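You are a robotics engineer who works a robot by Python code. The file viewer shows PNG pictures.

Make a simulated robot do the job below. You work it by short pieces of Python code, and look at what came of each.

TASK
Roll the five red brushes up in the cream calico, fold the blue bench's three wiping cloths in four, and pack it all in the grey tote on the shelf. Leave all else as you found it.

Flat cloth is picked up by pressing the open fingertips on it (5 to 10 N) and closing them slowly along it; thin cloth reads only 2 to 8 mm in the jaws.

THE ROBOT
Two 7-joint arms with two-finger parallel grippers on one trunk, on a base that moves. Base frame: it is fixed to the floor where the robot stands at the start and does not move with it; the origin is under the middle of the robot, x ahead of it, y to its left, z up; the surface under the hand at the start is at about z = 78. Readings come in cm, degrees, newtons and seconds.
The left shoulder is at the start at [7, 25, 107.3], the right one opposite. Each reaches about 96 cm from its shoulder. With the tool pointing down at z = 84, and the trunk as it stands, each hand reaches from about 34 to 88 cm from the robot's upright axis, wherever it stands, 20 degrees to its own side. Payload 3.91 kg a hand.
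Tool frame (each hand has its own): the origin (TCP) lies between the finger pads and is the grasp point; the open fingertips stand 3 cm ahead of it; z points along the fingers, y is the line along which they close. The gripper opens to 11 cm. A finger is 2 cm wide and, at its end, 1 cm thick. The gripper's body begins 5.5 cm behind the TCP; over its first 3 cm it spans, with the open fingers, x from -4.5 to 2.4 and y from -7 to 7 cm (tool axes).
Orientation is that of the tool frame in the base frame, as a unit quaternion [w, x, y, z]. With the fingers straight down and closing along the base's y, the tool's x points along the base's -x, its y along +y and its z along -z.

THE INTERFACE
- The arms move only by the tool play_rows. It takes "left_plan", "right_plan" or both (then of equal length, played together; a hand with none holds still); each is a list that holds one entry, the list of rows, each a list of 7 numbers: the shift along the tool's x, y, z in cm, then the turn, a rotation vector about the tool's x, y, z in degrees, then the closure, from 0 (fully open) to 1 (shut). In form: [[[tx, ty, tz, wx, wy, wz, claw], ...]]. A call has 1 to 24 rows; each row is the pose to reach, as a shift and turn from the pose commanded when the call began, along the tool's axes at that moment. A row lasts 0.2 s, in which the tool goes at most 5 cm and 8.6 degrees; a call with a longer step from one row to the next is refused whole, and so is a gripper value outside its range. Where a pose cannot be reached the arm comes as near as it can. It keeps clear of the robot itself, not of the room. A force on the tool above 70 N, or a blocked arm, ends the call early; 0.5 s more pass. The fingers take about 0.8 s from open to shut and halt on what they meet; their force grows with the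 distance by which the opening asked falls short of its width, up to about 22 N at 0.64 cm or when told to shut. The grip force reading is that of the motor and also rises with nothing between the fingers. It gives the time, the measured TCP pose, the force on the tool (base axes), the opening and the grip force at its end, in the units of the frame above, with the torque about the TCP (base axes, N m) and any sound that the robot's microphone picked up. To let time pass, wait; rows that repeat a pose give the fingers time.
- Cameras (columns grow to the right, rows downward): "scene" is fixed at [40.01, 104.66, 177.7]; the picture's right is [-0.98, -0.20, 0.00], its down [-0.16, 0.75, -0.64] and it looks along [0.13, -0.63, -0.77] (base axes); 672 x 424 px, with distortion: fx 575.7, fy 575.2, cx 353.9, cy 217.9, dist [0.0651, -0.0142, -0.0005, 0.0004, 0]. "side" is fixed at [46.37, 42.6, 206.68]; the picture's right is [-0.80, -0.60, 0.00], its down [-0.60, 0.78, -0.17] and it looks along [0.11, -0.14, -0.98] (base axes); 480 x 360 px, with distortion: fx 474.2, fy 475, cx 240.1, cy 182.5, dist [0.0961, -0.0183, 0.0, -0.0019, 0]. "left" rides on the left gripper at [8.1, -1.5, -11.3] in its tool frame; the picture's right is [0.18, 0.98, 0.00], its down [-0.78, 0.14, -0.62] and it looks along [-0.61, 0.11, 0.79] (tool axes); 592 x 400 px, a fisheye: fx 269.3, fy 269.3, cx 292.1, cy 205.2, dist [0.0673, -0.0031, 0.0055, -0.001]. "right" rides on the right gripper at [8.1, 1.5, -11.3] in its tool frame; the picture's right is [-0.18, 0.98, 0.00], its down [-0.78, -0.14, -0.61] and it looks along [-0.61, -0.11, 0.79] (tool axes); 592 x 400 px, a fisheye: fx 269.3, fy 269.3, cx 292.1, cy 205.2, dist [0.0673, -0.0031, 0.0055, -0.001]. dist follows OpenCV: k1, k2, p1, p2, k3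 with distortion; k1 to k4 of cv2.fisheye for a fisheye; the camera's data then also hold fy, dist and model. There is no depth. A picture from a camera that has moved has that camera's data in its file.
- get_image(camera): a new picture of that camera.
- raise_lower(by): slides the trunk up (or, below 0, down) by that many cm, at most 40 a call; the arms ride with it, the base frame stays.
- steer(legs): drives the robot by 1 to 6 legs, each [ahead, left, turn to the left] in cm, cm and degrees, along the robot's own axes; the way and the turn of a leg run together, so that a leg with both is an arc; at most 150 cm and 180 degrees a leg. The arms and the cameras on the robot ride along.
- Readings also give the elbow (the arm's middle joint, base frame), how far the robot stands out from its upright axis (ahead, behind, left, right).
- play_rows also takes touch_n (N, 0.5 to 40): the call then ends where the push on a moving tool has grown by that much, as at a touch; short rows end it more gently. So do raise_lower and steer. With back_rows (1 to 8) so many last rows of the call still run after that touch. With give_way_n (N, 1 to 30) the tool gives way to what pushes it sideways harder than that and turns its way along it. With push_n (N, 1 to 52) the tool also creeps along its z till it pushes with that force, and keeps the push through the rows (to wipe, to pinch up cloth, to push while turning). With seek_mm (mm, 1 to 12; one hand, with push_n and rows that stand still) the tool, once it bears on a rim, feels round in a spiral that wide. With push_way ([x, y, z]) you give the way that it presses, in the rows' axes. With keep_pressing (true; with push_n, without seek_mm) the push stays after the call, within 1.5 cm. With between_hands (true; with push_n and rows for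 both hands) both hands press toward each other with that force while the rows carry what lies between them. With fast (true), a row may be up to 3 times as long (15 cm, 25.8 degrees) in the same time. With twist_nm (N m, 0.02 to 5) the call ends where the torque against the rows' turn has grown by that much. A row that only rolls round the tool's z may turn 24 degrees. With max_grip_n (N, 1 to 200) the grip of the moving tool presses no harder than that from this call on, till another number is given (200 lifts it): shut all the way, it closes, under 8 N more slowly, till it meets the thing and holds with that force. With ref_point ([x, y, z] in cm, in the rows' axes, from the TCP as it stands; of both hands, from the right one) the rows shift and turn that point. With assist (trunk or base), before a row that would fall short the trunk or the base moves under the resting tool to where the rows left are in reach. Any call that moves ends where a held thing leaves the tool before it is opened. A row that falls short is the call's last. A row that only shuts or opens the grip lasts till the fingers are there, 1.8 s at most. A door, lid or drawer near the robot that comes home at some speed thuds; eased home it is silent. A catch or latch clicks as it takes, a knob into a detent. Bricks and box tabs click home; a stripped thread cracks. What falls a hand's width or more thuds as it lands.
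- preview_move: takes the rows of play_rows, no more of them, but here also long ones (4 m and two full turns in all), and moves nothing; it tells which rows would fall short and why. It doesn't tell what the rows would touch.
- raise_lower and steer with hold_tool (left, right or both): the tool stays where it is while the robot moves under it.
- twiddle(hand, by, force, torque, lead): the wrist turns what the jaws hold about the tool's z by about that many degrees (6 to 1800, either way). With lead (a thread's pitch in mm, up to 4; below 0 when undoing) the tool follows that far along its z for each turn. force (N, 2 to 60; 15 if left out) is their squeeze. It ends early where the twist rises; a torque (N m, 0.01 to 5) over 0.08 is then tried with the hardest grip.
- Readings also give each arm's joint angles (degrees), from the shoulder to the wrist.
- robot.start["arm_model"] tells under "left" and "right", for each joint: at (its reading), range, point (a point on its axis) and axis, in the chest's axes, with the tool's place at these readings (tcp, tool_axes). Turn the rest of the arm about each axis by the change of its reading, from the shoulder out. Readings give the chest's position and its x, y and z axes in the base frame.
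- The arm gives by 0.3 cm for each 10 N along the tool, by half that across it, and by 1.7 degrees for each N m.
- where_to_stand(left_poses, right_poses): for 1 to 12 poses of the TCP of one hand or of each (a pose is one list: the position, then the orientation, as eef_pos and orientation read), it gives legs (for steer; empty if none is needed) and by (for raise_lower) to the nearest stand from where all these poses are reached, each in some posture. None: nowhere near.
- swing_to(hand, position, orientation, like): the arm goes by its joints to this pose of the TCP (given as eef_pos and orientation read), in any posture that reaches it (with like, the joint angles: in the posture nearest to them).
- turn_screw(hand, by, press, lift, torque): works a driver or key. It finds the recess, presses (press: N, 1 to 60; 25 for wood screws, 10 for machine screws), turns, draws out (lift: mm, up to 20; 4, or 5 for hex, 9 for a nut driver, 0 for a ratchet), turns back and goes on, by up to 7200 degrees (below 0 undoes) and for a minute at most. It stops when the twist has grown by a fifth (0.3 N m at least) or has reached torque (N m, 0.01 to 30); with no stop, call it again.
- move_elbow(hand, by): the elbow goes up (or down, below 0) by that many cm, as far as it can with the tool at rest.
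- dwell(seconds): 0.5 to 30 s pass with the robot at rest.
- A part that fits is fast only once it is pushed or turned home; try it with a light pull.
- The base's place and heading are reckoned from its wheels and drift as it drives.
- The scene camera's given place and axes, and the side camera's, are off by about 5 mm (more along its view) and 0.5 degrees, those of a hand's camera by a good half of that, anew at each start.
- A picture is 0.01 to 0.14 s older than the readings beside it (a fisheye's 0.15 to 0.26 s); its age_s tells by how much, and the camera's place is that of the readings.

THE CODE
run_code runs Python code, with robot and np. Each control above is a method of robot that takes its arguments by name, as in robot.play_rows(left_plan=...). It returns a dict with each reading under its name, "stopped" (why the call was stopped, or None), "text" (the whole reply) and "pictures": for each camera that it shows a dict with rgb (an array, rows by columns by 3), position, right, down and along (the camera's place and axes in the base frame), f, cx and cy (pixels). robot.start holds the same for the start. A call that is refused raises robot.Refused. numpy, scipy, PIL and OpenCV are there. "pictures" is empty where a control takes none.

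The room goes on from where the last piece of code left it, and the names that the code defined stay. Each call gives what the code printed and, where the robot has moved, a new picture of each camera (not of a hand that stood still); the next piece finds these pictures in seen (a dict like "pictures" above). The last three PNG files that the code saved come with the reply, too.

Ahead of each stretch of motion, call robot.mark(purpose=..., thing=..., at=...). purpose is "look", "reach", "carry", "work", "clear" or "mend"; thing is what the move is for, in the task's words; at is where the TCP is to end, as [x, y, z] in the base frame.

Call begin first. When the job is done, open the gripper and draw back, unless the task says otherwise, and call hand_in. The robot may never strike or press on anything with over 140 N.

Request:
begin()

```text
The code runs in /workdir/runs/start0.
time_s: 0.0
left_eef_pos: [39.81, 56.89, 95.79]
left_orientation: [-0.001, -0.001, 1.0, 0.003]
left_force: [0.0, 0.0, 0.0]
left_moment: [0.0, 0.0, 0.0]
left_gripper_width: 11.0
left_grip_force: 0.1
left_joint angles: [-50.0, 82.6, 66.1, 113.0, 91.4, -106.5, 16.8]
left_elbow: [4.99, 64.9, 104.6]
right_eef_pos: [49.33, 9.88, 102.67]
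right_orientation: [0.0, 0.003, 1.0, 0.003]
right_force: [0.0, 0.0, 0.0]
right_moment: [0.0, 0.0, 0.0]
right_gripper_width: 11.0
right_grip_force: 0.1
right_joint angles: [102.5, 5.7, -82.5, 92.4, -77.2, 97.6, -91.3]
right_elbow: [45.99, -27.0, 116.2]
trunk travel left (down, up): [-50.8, 43.2]
robot x, y, heading: [-0.05, 0.27, 0.2]
stands out: [54.0, 29.0, 72.0, 32.0]
chest position: [0.33, 0.23, 107.31]
chest axes: [[1.0, 0.0, -0.0031], [0.0, 1.0, -0.0022], [0.0031, 0.0022, 1.0]]
at 0 s; pictures: scene, right, left, side
```

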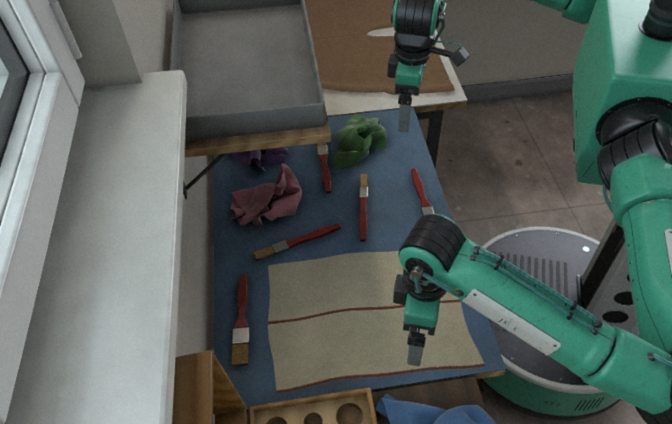

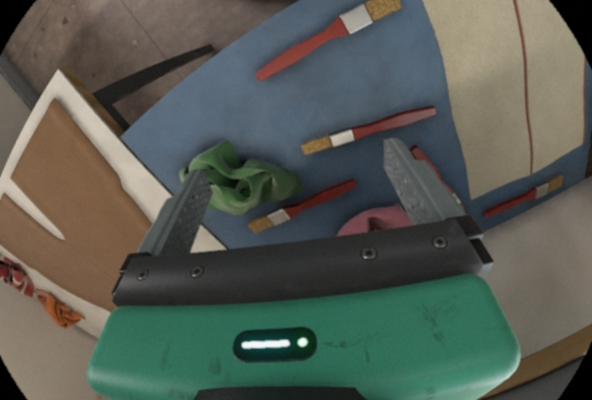

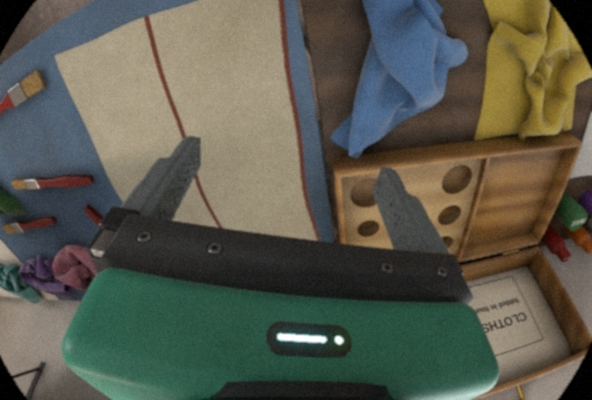

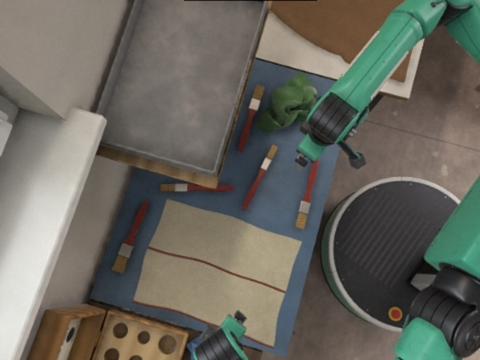

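```python
import cv2, os
from PIL import Image
print(os.getcwd())
S=robot.start
print([k for k in S.keys()])
P=S['pictures']
for k,v in P.items():
    print(k,{a:(b if a!='rgb' else b.shape) for a,b in v.items()})
def up(rgb,name,s=3,box=None):
    im=Image.fromarray(np.asarray(rgb).astype(np.uint8))
    if box: im=im.crop(box)
    im=im.resize((int(im.width*s),int(im.height*s)),Image.BICUBIC)
    im.save(name)
up(P['scene']['rgb'],'a.png',3,(130,0,560,424))
up(P['side']['rgb'],'b.png',3)
up(P['left']['rgb'],'c.png',2.5)
print(S['arm_model'])
print(S['text'])
```

```text
/workdir/runs/start0
['stopped', 'text', 'time_s', 'left_eef_pos', 'left_orientation', 'left_force', 'left_moment', 'left_gripper_width', 'left_grip_force', 'left_joint angles', 'left_elbow', 'right_eef_pos', 'right_orientation', 'right_force', 'right_moment', 'right_gripper_width', 'right_grip_force', 'right_joint angles', 'right_elbow', 'trunk travel left (down, up)', 'robot x, y, heading', 'stands out', 'chest position', 'chest axes', 'pictures', 'arm_model']
scene {'position': array([ 40.01, 104.66, 177.7 ]), 'right': array([-0.9793, -0.2025,  0.    ]), 'down': array([-0.1551,  0.75  , -0.643 ]), 'along': array([ 0.1302, -0.6297, -0.7659]), 'f': 575.7, 'cx': 353.9, 'cy': 217.9, 'fy': 575.2, 'dist': array([ 0.0651, -0.0142, -0.0005,  0.0004,  0.    ]), 'model': 'radial', 'age_s': 0.095, 'rgb': (424, 672, 3)}
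right {'position': array([ 41.27,  11.31, 113.95]), 'right': array([0.1848, 0.9827, 0.0057]), 'down': array([ 0.7752, -0.1493,  0.6138]), 'along': array([ 0.6042, -0.1091, -0.7894]), 'f': 269.3, 'cx': 292.1, 'cy': 205.2, 'fy': 269.3, 'dist': array([ 0.0673, -0.0031,  0.0055, -0.001 ]), 'model': 'fisheye', 'age_s': 0.207, 'rgb': (400, 592, 3)}
left {'position': array([ 31.69,  55.36, 107.08]), 'right': array([-0.1782,  0.984 ,  0.0052]), 'down': array([0.7767, 0.1375, 0.6147]), 'along': array([ 0.6041,  0.1136, -0.7888]), 'f': 269.3, 'cx': 292.1, 'cy': 205.2, 'fy': 269.3, 'dist': array([ 0.0673, -0.0031,  0.0055, -0.001 ]), 'model': 'fisheye', 'age_s': 0.184, 'rgb': (400, 592, 3)}
side {'position': array([ 46.37,  42.6 , 206.68]), 'right': array([-0.7962, -0.605 ,  0.    ]), 'down': array([-0.5957,  0.784 , -0.1748]), 'along': array([ 0.1058, -0.1392, -0.9846]), 'f': 474.2, 'cx': 240.1, 'cy': 182.5, 'fy': 475.0, 'dist': array([ 0.0961, -0.0183,  0.    , -0.0019,  0.    ]), 'model': 'radial', 'age_s': 0.111, 'rgb': (360, 480, 3)}
{'left': {'at': [-50.02, 82.58, 66.11, 112.96, 91.37, -106.47, 16.8], 'range': [[-66.0, 170.0], [-23.0, 147.0], [-147.0, 147.0], [2.0, 144.0], [-164.0, 164.0], [-115.0, 115.0], [-172.0, 172.0]], 'point': [[6.67, 17.2, 0.09], [6.67, 24.76, 0.11], [5.49, 36.66, -0.86], [4.63, 64.67, -2.58], [16.05, 63.29, 0.86], [39.12, 56.28, 8.03], [39.15, 56.33, 2.53]], 'axis': [[0.0, -1.0, -0.0022], [0.6448, 0.0017, -0.7643], [0.0988, -0.9918, 0.0811], [0.2827, -0.0502, -0.9579], [-0.9171, 0.2786, -0.2852], [-0.2878, -0.9576, -0.0098], [-0.0046, -0.0089, 0.9999]], 'slides': [False, False, False, False, False, False, False], 'tcp': [39.21, 56.45, -10.97], 'tool_axes': [[-1.0, -0.0012, -0.0046], [-0.0012, 1.0, 0.0089], [0.0046, 0.0089, -0.9999]]}, 'right': {'at':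 [102.5, 5.72, -82.46, 92.36, -77.22, 97.63, -91.31], 'range': [[-66.0, 170.0], [-23.0, 147.0], [-147.0, 147.0], [2.0, 144.0], [-164.0, 164.0], [-115.0, 115.0], [-172.0, 172.0]], 'point': [[6.67, -17.68, 0.01], [6.67, -25.24, 0.0], [18.32, -26.44, 2.61], [45.64, -27.27, 9.03], [47.91, -15.68, 11.16], [48.6, 9.21, 14.76], [48.64, 9.27, 9.26]], 'axis': [[0.0, -1.0, -0.0022], [0.2194, 0.0022, -0.9756], [0.9708, -0.1002, 0.2181], [-0.2303, -0.1328, 0.964], [0.0276, 0.9894, 0.1428], [-0.9996, 0.0287, -0.0054], [0.0057, 0.01, -0.9999]], 'slides': [False, False, False, False, False, False, False], 'tcp': [48.71, 9.4, -4.24], 'tool_axes': [[-1.0, 0.0057, -0.0056], [0.0057, 0.9999, 0.01], [0.0057, 0.01, -0.9999]]}}
time_s: 0.0
left_eef_pos: [39.81, 56.89, 95.79]
left_orientation: [-0.001, -0.001, 1.0, 0.003]
left_force: [0.0, 0.0, 0.0]
left_moment: [0.0, 0.0, 0.0]
left_gripper_width: 11.0
left_grip_force: 0.1
left_joint angles: [-50.0, 82.6, 66.1, 113.0, 91.4, -106.5, 16.8]
left_elbow: [4.99, 64.9, 104.6]
right_eef_pos: [49.33, 9.88, 102.67]
right_orientation: [0.0, 0.003, 1.0, 0.003]
right_force: [0.0, 0.0, 0.0]
right_moment: [0.0, 0.0, 0.0]
right_gripper_width: 11.0
right_grip_force: 0.1
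right_joint angles: [102.5, 5.7, -82.5, 92.4, -77.2, 97.6, -91.3]
right_elbow: [45.99, -27.0, 116.2]
trunk travel left (down, up): [-50.8, 43.2]
robot x, y, heading: [-0.05, 0.27, 0.2]
stands out: [54.0, 29.0, 72.0, 32.0]
chest position: [0.33, 0.23, 107.31]
chest axes: [[1.0, 0.0, -0.0031], [0.0, 1.0, -0.0022], [0.0031, 0.0022, 1.0]]
at 0 s; pictures: a.png, b.png, c.png
```

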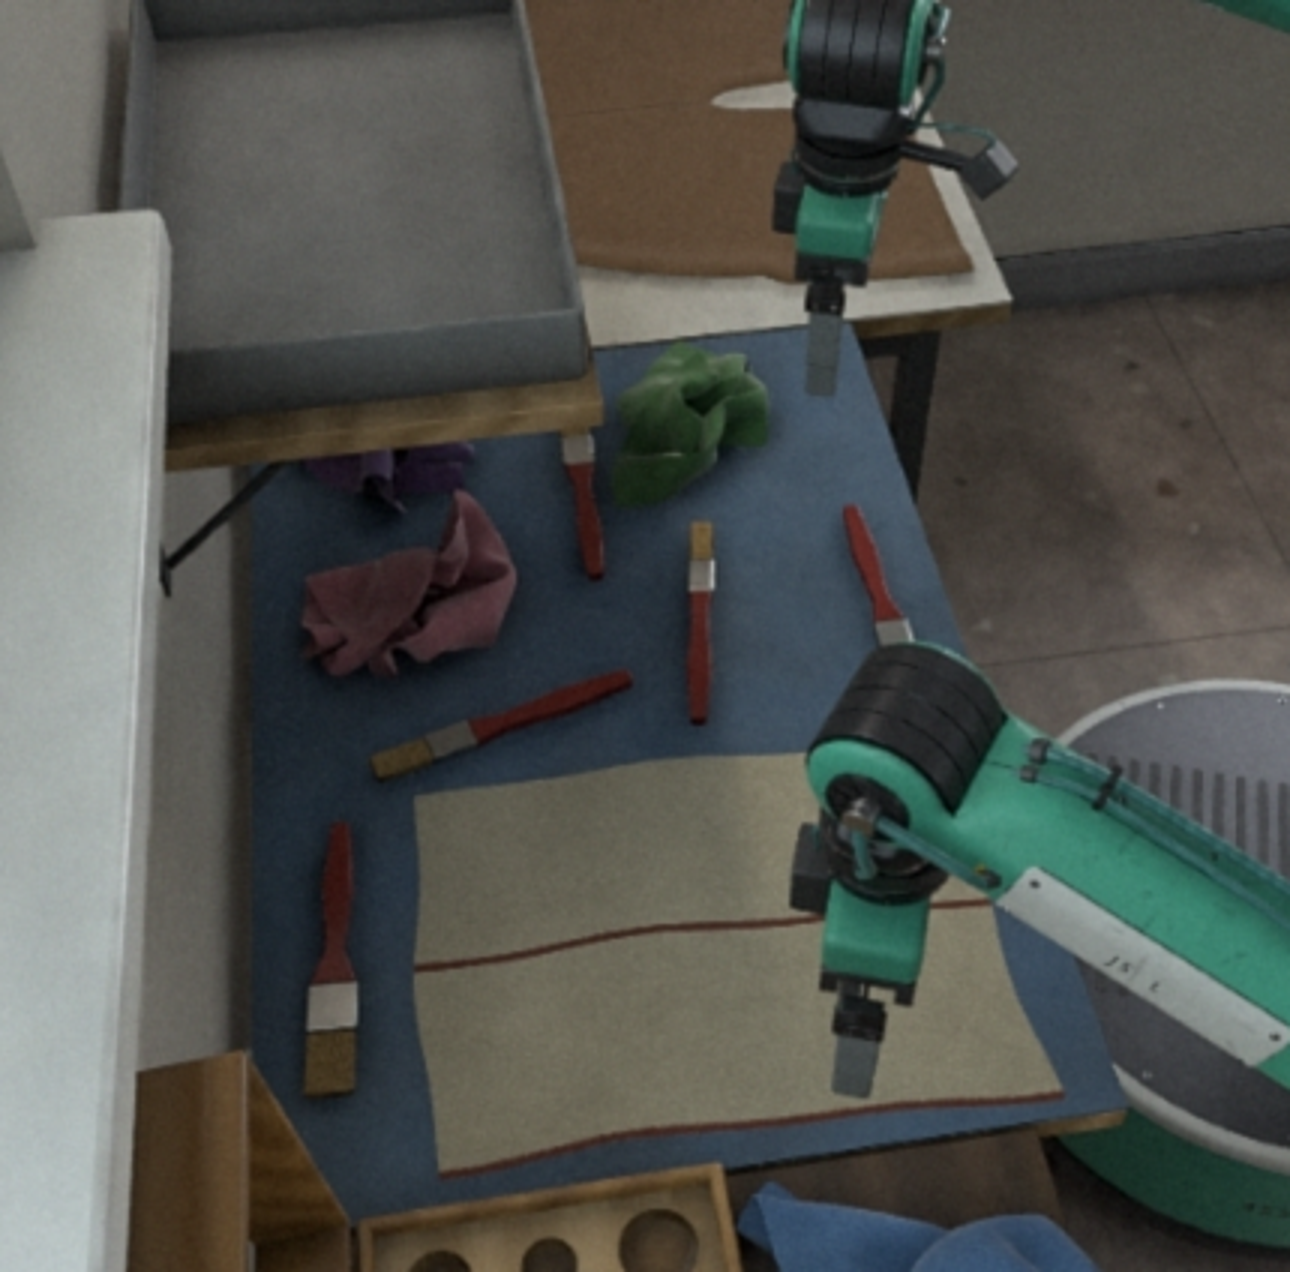

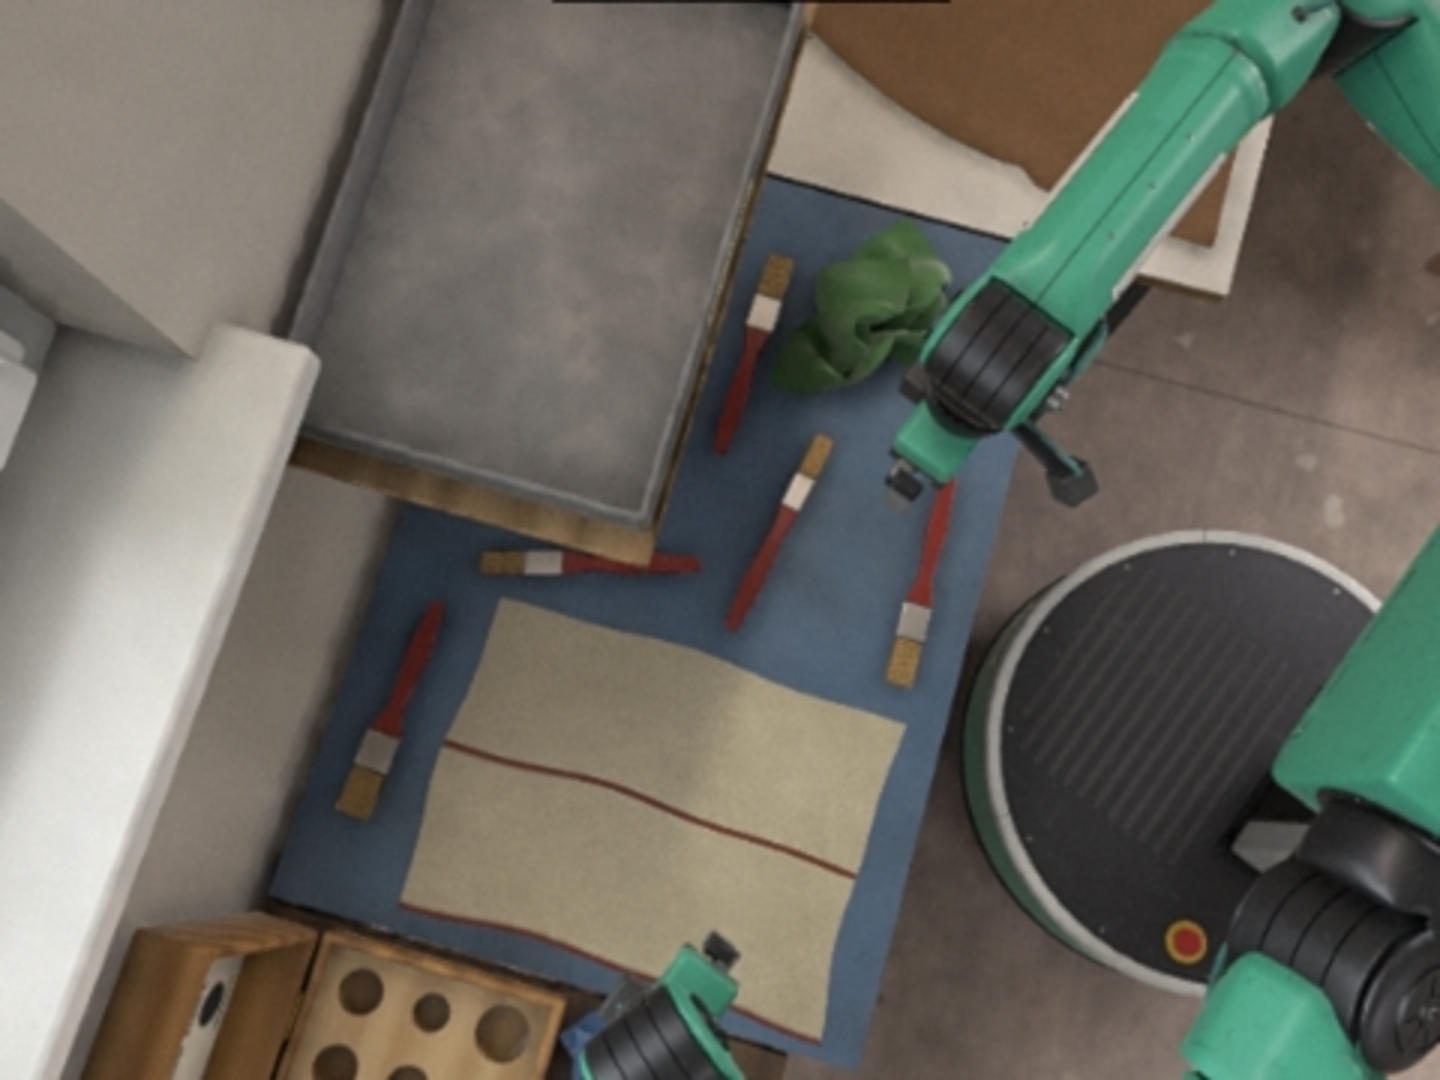

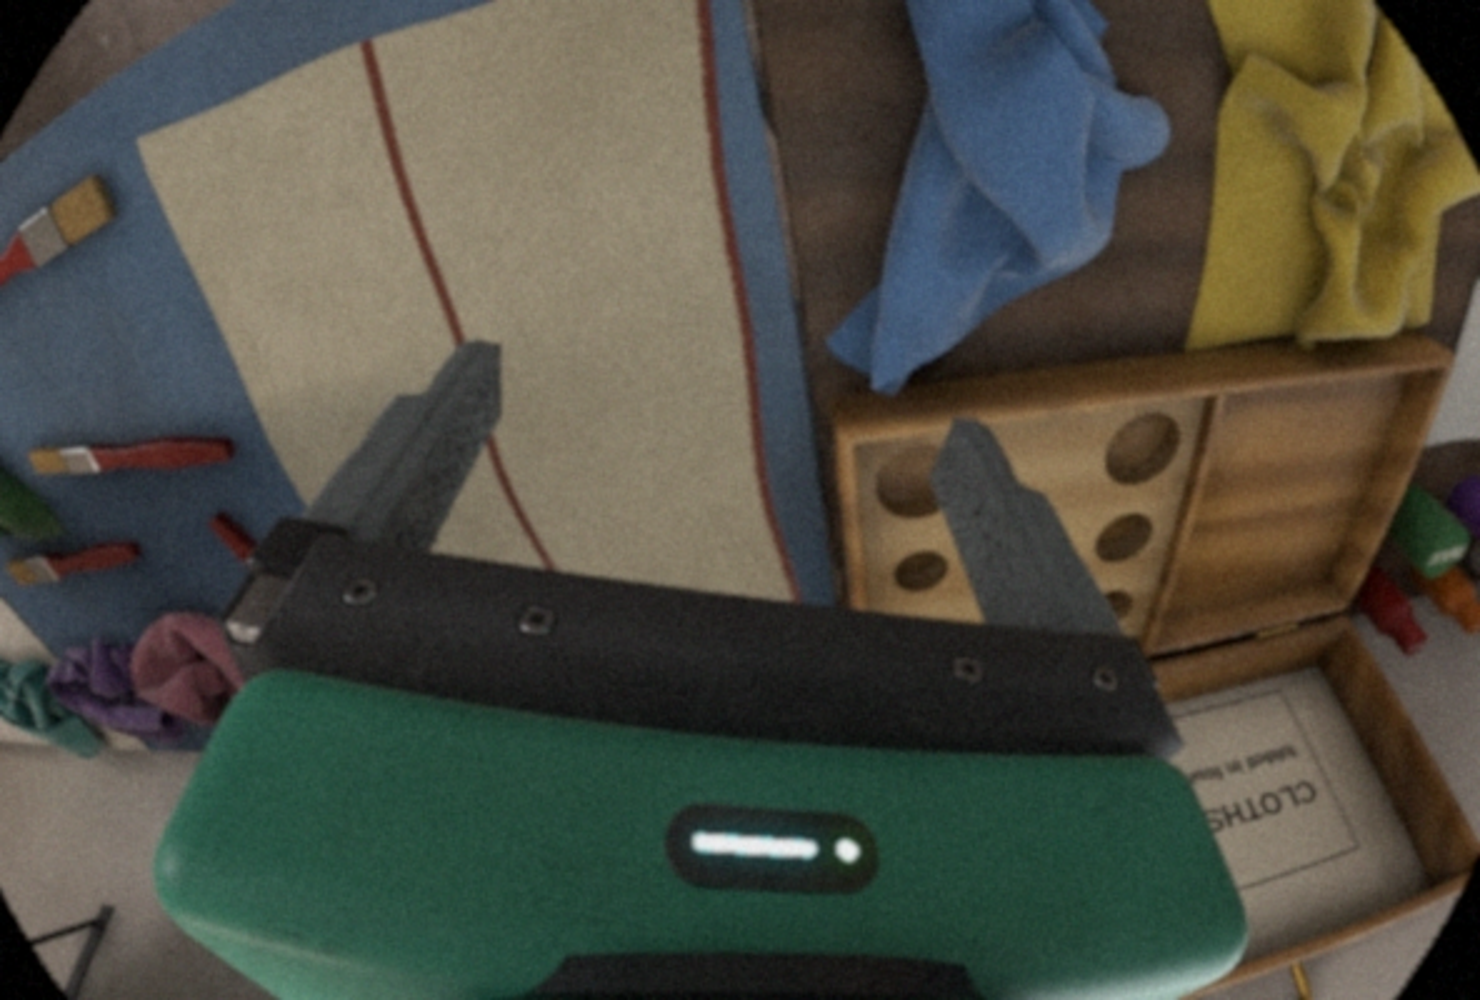

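```python
from scipy.spatial.transform import Rotation as Rot, Slerp
from PIL import ImageDraw
def camR(c): 
    R=np.array([c['right'],c['down'],c['along']],float)
    u,s,vt=np.linalg.svd(R); return u@vt
def Kof(c): return np.array([[c['f'],0,c['cx']],[0,c.get('fy',c['f']),c['cy']],[0,0,1.]])
def proj(c,X):
    X=np.asarray(X,float); sh=X.shape[:-1]
    p=(X.reshape(-1,3)-c['position'])@camR(c).T
    d=c['dist']
    if c['model']=='fisheye':
        r=np.hypot(p[:,0],p[:,1]); th=np.arctan2(r,p[:,2])
        td=th*(1+d[0]*th**2+d[1]*th**4+d[2]*th**6+d[3]*th**8)
        x=td*p[:,0]/np.maximum(r,1e-9); y=td*p[:,1]/np.maximum(r,1e-9)
        bad=th>1.5
    else:
        a=p[:,0]/p[:,2]; b=p[:,1]/p[:,2]; r2=a*a+b*b
        k=1+d[0]*r2+d[1]*r2**2+d[4]*r2**3
        x=a*k+2*d[2]*a*b+d[3]*(r2+2*a*a); y=b*k+d[2]*(r2+2*b*b)+2*d[3]*a*b
        bad=(p[:,2]<=0)|(r2>1.5)
    uv=np.stack([c['f']*x+c['cx'],c.get('fy',c['f'])*y+c['cy']],-1)
    uv[bad]=-1e4
    return uv.reshape(*sh,2)
def ray(c,uv):
    uv=np.asarray(uv,float).reshape(-1,1,2)
    if c['model']=='fisheye':
        d=c['dist']; x=(uv[:,0,0]-c['cx'])/c['f']; y=(uv[:,0,1]-c['cy'])/c['fy']
        td=np.hypot(x,y); th=td.copy()
        for _ in range(20):
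            f=th*(1+d[0]*th**2+d[1]*th**4+d[2]*th**6+d[3]*th**8)-td
            th-=f/(1+3*d[0]*th**2+5*d[1]*th**4+7*d[2]*th**6+9*d[3]*th**8)
        v=np.stack([np.sin(th)*x/np.maximum(td,1e-9),np.sin(th)*y/np.maximum(td,1e-9),np.cos(th)],-1)
    else:
        n=cv2.undistortPoints(uv,Kof(c),np.array(c['dist']))[:,0]
        v=np.c_[n,np.ones(len(n))]; v/=np.linalg.norm(v,axis=1,keepdims=True)
    return v@camR(c)
def onz(c,uv,z):
    v=ray(c,uv); t=(z-c['position'][2])/v[:,2]
    o=c['position']+v*t[:,None]
    return o[0] if np.ndim(uv)==1 else o
def tri(*obs):
    A=np.zeros((3,3)); b=np.zeros(3); L=[]
    for c,uv in obs:
        v=ray(c,uv)[0]; M=np.eye(3)-np.outer(v,v); A+=M; b+=M@c['position']; L.append((M,c['position']))
    X=np.linalg.solve(A,b)
    return X.round(2),[round(float(np.linalg.norm(M@(X-p))),2) for M,p in L]
def ortho(c,z=78,xr=(20,100),yr=(-30,70),s=12,name=None,grid=5,gain=1.0,pts=None):
    # picture: up = +x, left = +y
    W=int((yr[1]-yr[0])*s); H=int((xr[1]-xr[0])*s)
    yy=yr[1]-(np.arange(W)+.5)/s; xx=xr[1]-(np.arange(H)+.5)/s
    X,Y=np.meshgrid(xx,yy,indexing='ij')
    uv=proj(c,np.stack([X,Y,np.full_like(X,z)],-1)).astype(np.float32)
    o=cv2.remap(np.asarray(c['rgb']).astype(np.uint8),uv[...,0],uv[...,1],cv2.INTER_CUBIC)
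    raw=o.copy()
    o=np.clip(o*float(gain),0,255).astype(np.uint8)
    im=Image.fromarray(o)
    if grid:
        d=ImageDraw.Draw(im,'RGBA')
        for x in np.arange(np.ceil(xr[0]/grid)*grid,xr[1],grid):
            r=(xr[1]-x)*s; d.line([(0,r),(W,r)],fill=(255,255,255,45)); d.text((2,r-11),'%g'%x,fill=(255,255,0,255))
        for y in np.arange(np.ceil(yr[0]/grid)*grid,yr[1],grid):
            cc=(yr[1]-y)*s; d.line([(cc,0),(cc,H)],fill=(255,255,255,45)); d.text((cc+2,2),'%g'%y,fill=(255,255,0,255))
        if pts is not None:
            for p in pts:
                r=(xr[1]-p[0])*s; cc=(yr[1]-p[1])*s; d.ellipse([cc-3,r-3,cc+3,r+3],fill=(0,255,255,255))
    if name: im.save(name)
    return im if grid else raw
ortho(P['side'],name='a.png',gain=1.3); ortho(P['scene'],name='b.png',gain=1.5); ortho(P['left'],name='c.png',gain=1.4)
sc,sd=P['scene'],P['side']
def A(u,v): return ((u+.5)/3-.5+130,(v+.5)/3-.5)
def B(u,v): return ((u+.5)/3-.5,(v+.5)/3-.5)
for n,a,b in [('calico far right',(415,797),(501,598)),('cal far left',(441,1176),(401,907)),('cal near left',(1063,1096),(822,1041)),('stripe far',(415,969),(445,743)),('tote rim near-left',(582,312),(647,521)),('shelf top',(600,398),(652,563)),('bench near left',(1127,1110),(860,1069)),('white corner',(1012,301),(1229,294)),('sill',(160,211),(316,350))]:
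    print(n,tri((sc,A(*a)),(sd,B(*b))))
```

```text
calico far right (array([72.39, 40.08, 79.33]), [0.72, 0.72])
cal far left (array([62.49, 66.05, 79.51]), [0.54, 0.54])
cal near left (array([26.93, 53.16, 78.85]), [0.62, 0.62])
stripe far (array([68.27, 53.08, 79.36]), [0.65, 0.65])
tote rim near-left (array([ 60.62,  31.3 , 116.67]), [0.32, 0.32])
shelf top (array([ 59.38,  32.78, 111.92]), [0.29, 0.29])
bench near left (array([23.  , 53.04, 78.42]), [0.6, 0.6])
white corner (array([ 36.21, -23.22,  78.86]), [0.79, 0.79])
sill (array([ 81.77,  35.86, 123.32]), [0.36, 0.36])
at 0 s; pictures: a.png, b.png, c.png
```

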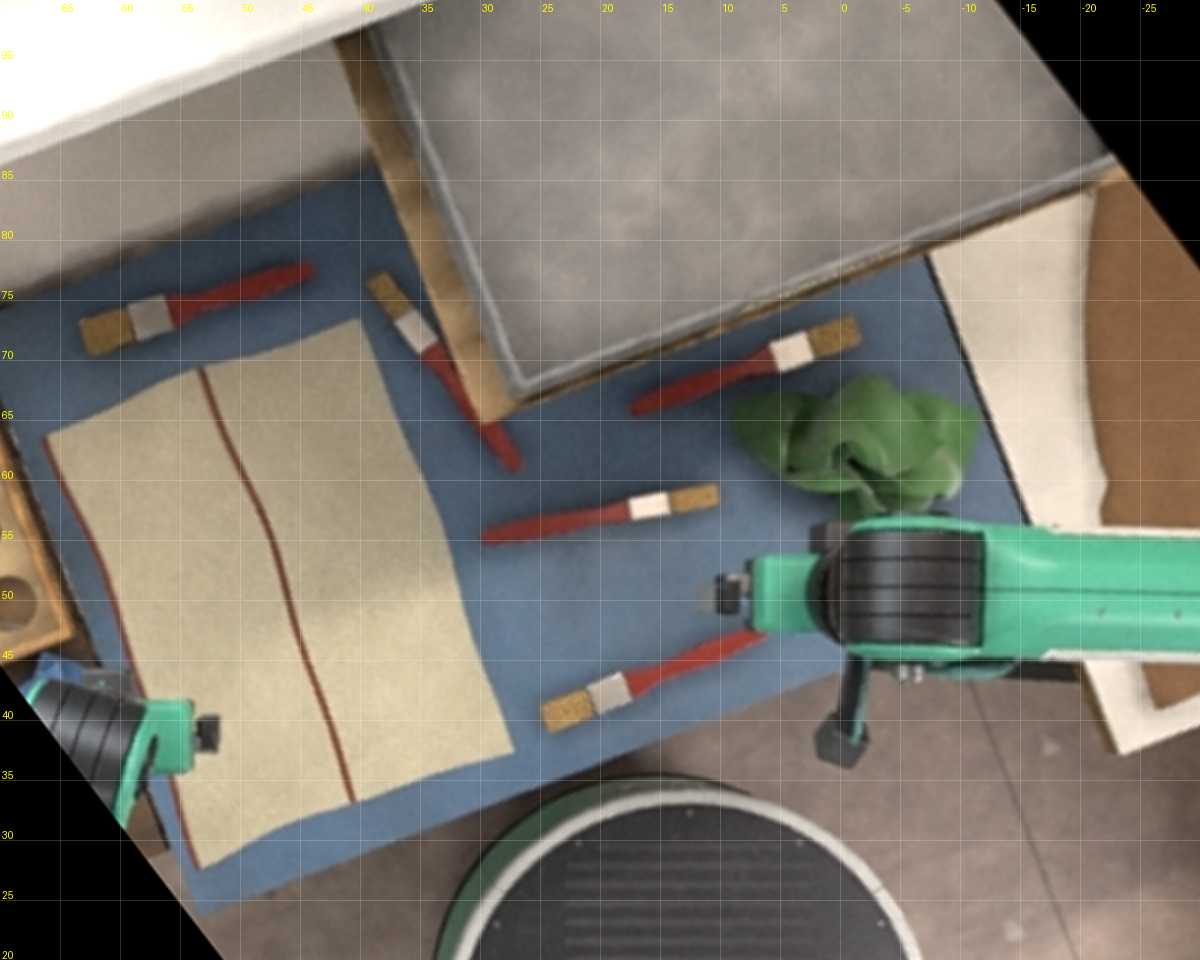

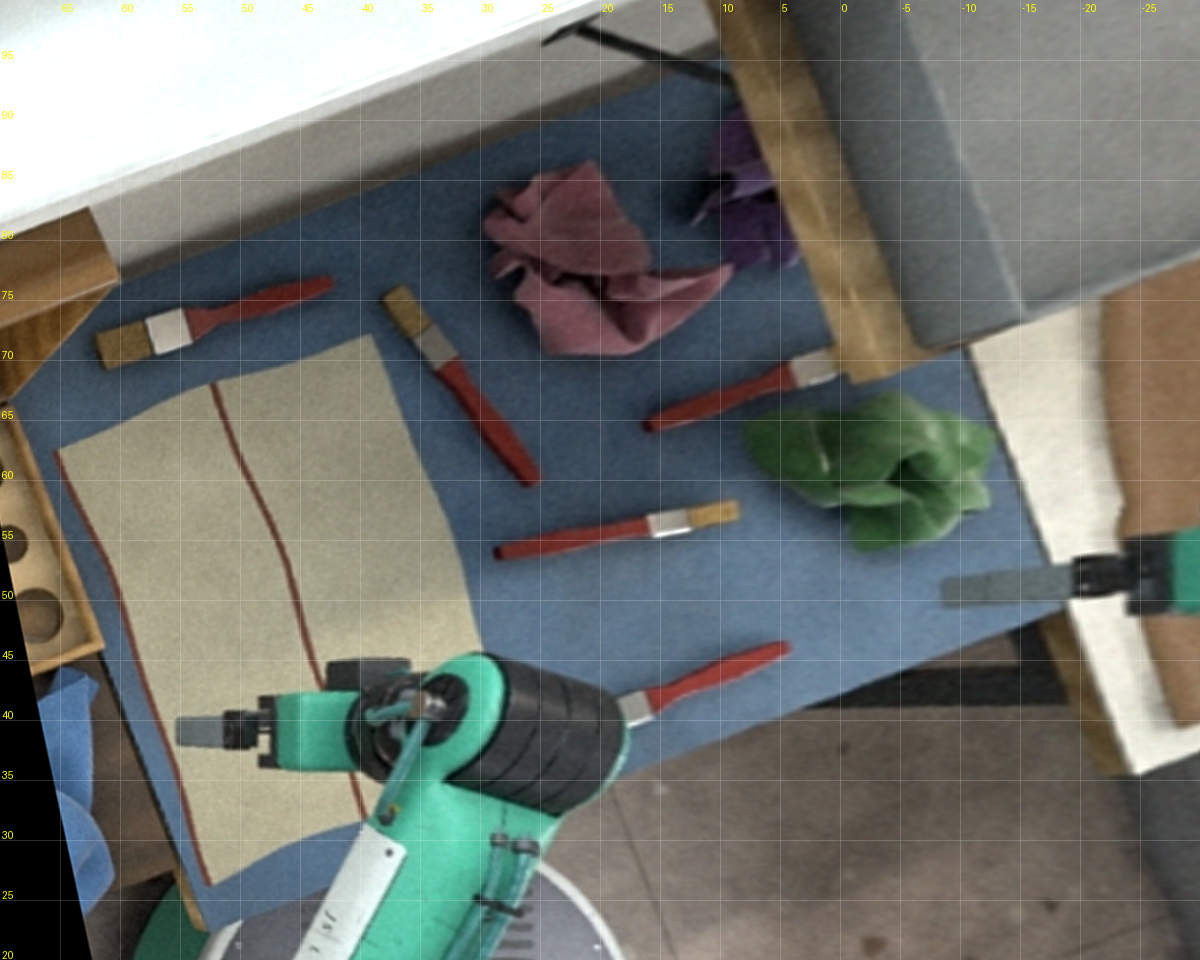

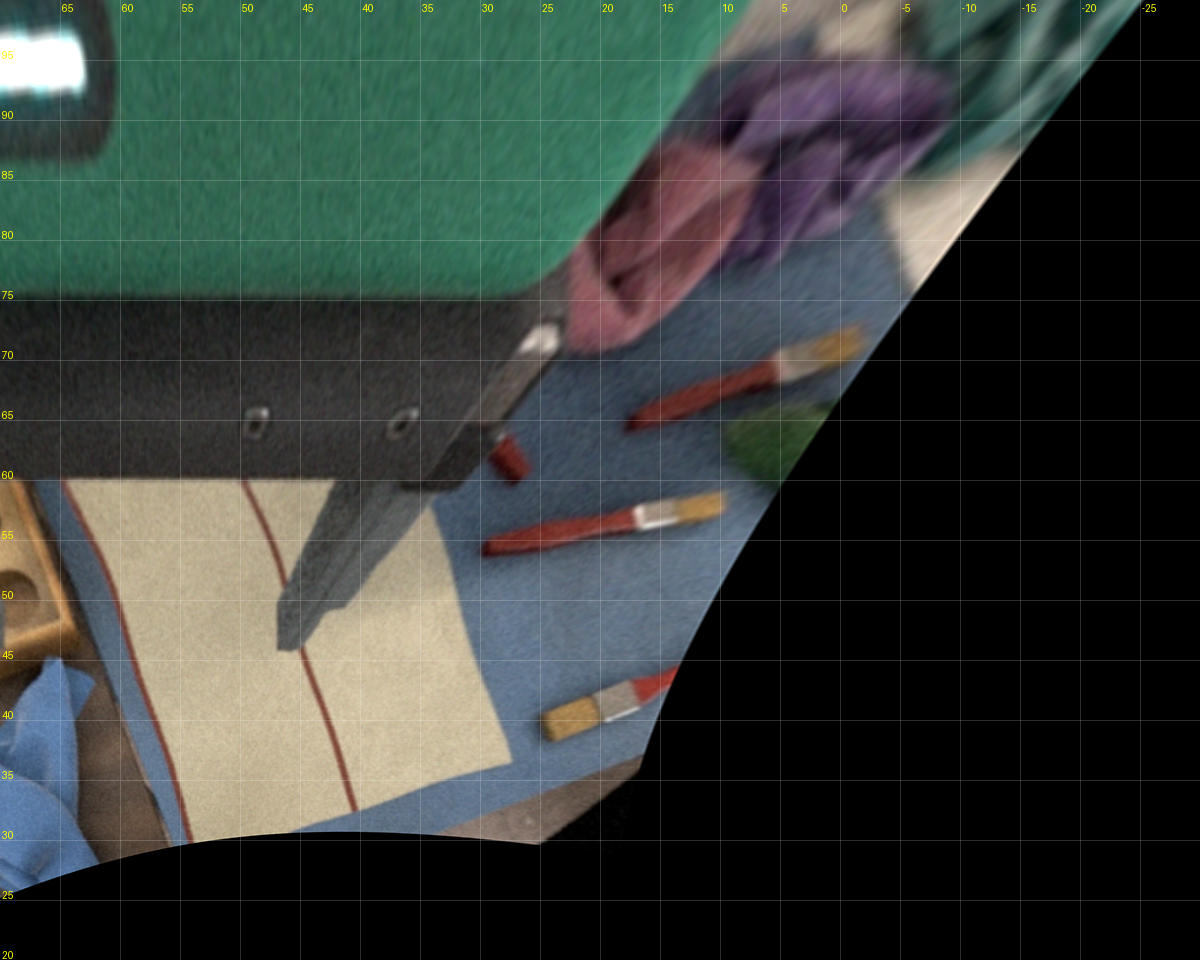

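```python
TH=np.radians(20.0)
RB=np.array([[np.cos(TH),-np.sin(TH),0],[np.sin(TH),np.cos(TH),0],[0,0,1]])  # bench axes in base
def toB(p): return np.asarray(p,float)@RB
def toW(p): return np.asarray(p,float)@RB.T
def camB(c):
    d=dict(c)
    for k in('position','right','down','along'): d[k]=toB(c[k])
    return d
PB={k:camB(v) for k,v in P.items()}
up(P['right']['rgb'],'a.png',2.5)
ortho(PB['right'],xr=(35,100),yr=(-45,50),s=14,name='b.png',gain=1.3)
ortho(PB['side'],xr=(35,100),yr=(-45,50),s=14,name='c.png',gain=1.3)
sc,sd=PB['scene'],PB['side']
for n,a,b in [('tote rim near-left',(582,312),(647,521)),('shelf top',(600,398),(652,563)),('sill',(160,211),(316,350)),('box corner',(722,1165),(566,996)),('box hinge',(352,1222),(322,932)),('lid top',(246,1052),(148,929))]:
    print(n,tri((sc,A(*a)),(sd,B(*b))))
print('shelf bottom',[ (z,onz(sc,A(603,424),z).round(1)) for z in (109,110,111)])
print('tote far rim', onz(sc,A(515,0),116.7).round(1), onz(sd,B(800,10),116.7).round(1), onz(sd,B(405,5),116.7).round(1), onz(sd,B(290,335),116.7).round(1))
print('tote floor', onz(sc,A(510,14),112.5).round(1), onz(sc,A(157,40),112.5).round(1))
```

```text
tote rim near-left (array([ 67.67,   8.68, 116.67]), [0.32, 0.32])
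shelf top (array([ 67.01,  10.5 , 111.92]), [0.29, 0.29])
sill (array([ 89.1 ,   5.73, 123.32]), [0.36, 0.36])
box corner (array([65.18, 43.28, 81.56]), [0.72, 0.72])
box hinge (array([86.2 , 44.01, 82.68]), [0.6, 0.6])
lid top (array([ 90.12,  43.88, 104.73]), [2.74, 2.74])
shelf bottom [(109, array([ 66.5,   9.6, 109. ])), (110, array([ 66.6,  10.7, 110. ])), (111, array([ 66.7,  11.8, 111. ]))]
tote far rim [ 68.1 -24.  116.7] [ 68.7 -28.1 116.7] [ 94.3 -20.3 116.7] [ 93.9   3.8 116.7]
tote floor [ 68.3 -29.7 112.5] [ 92.7 -29.5 112.5]
at 0 s; pictures: a.png, b.png, c.png
```

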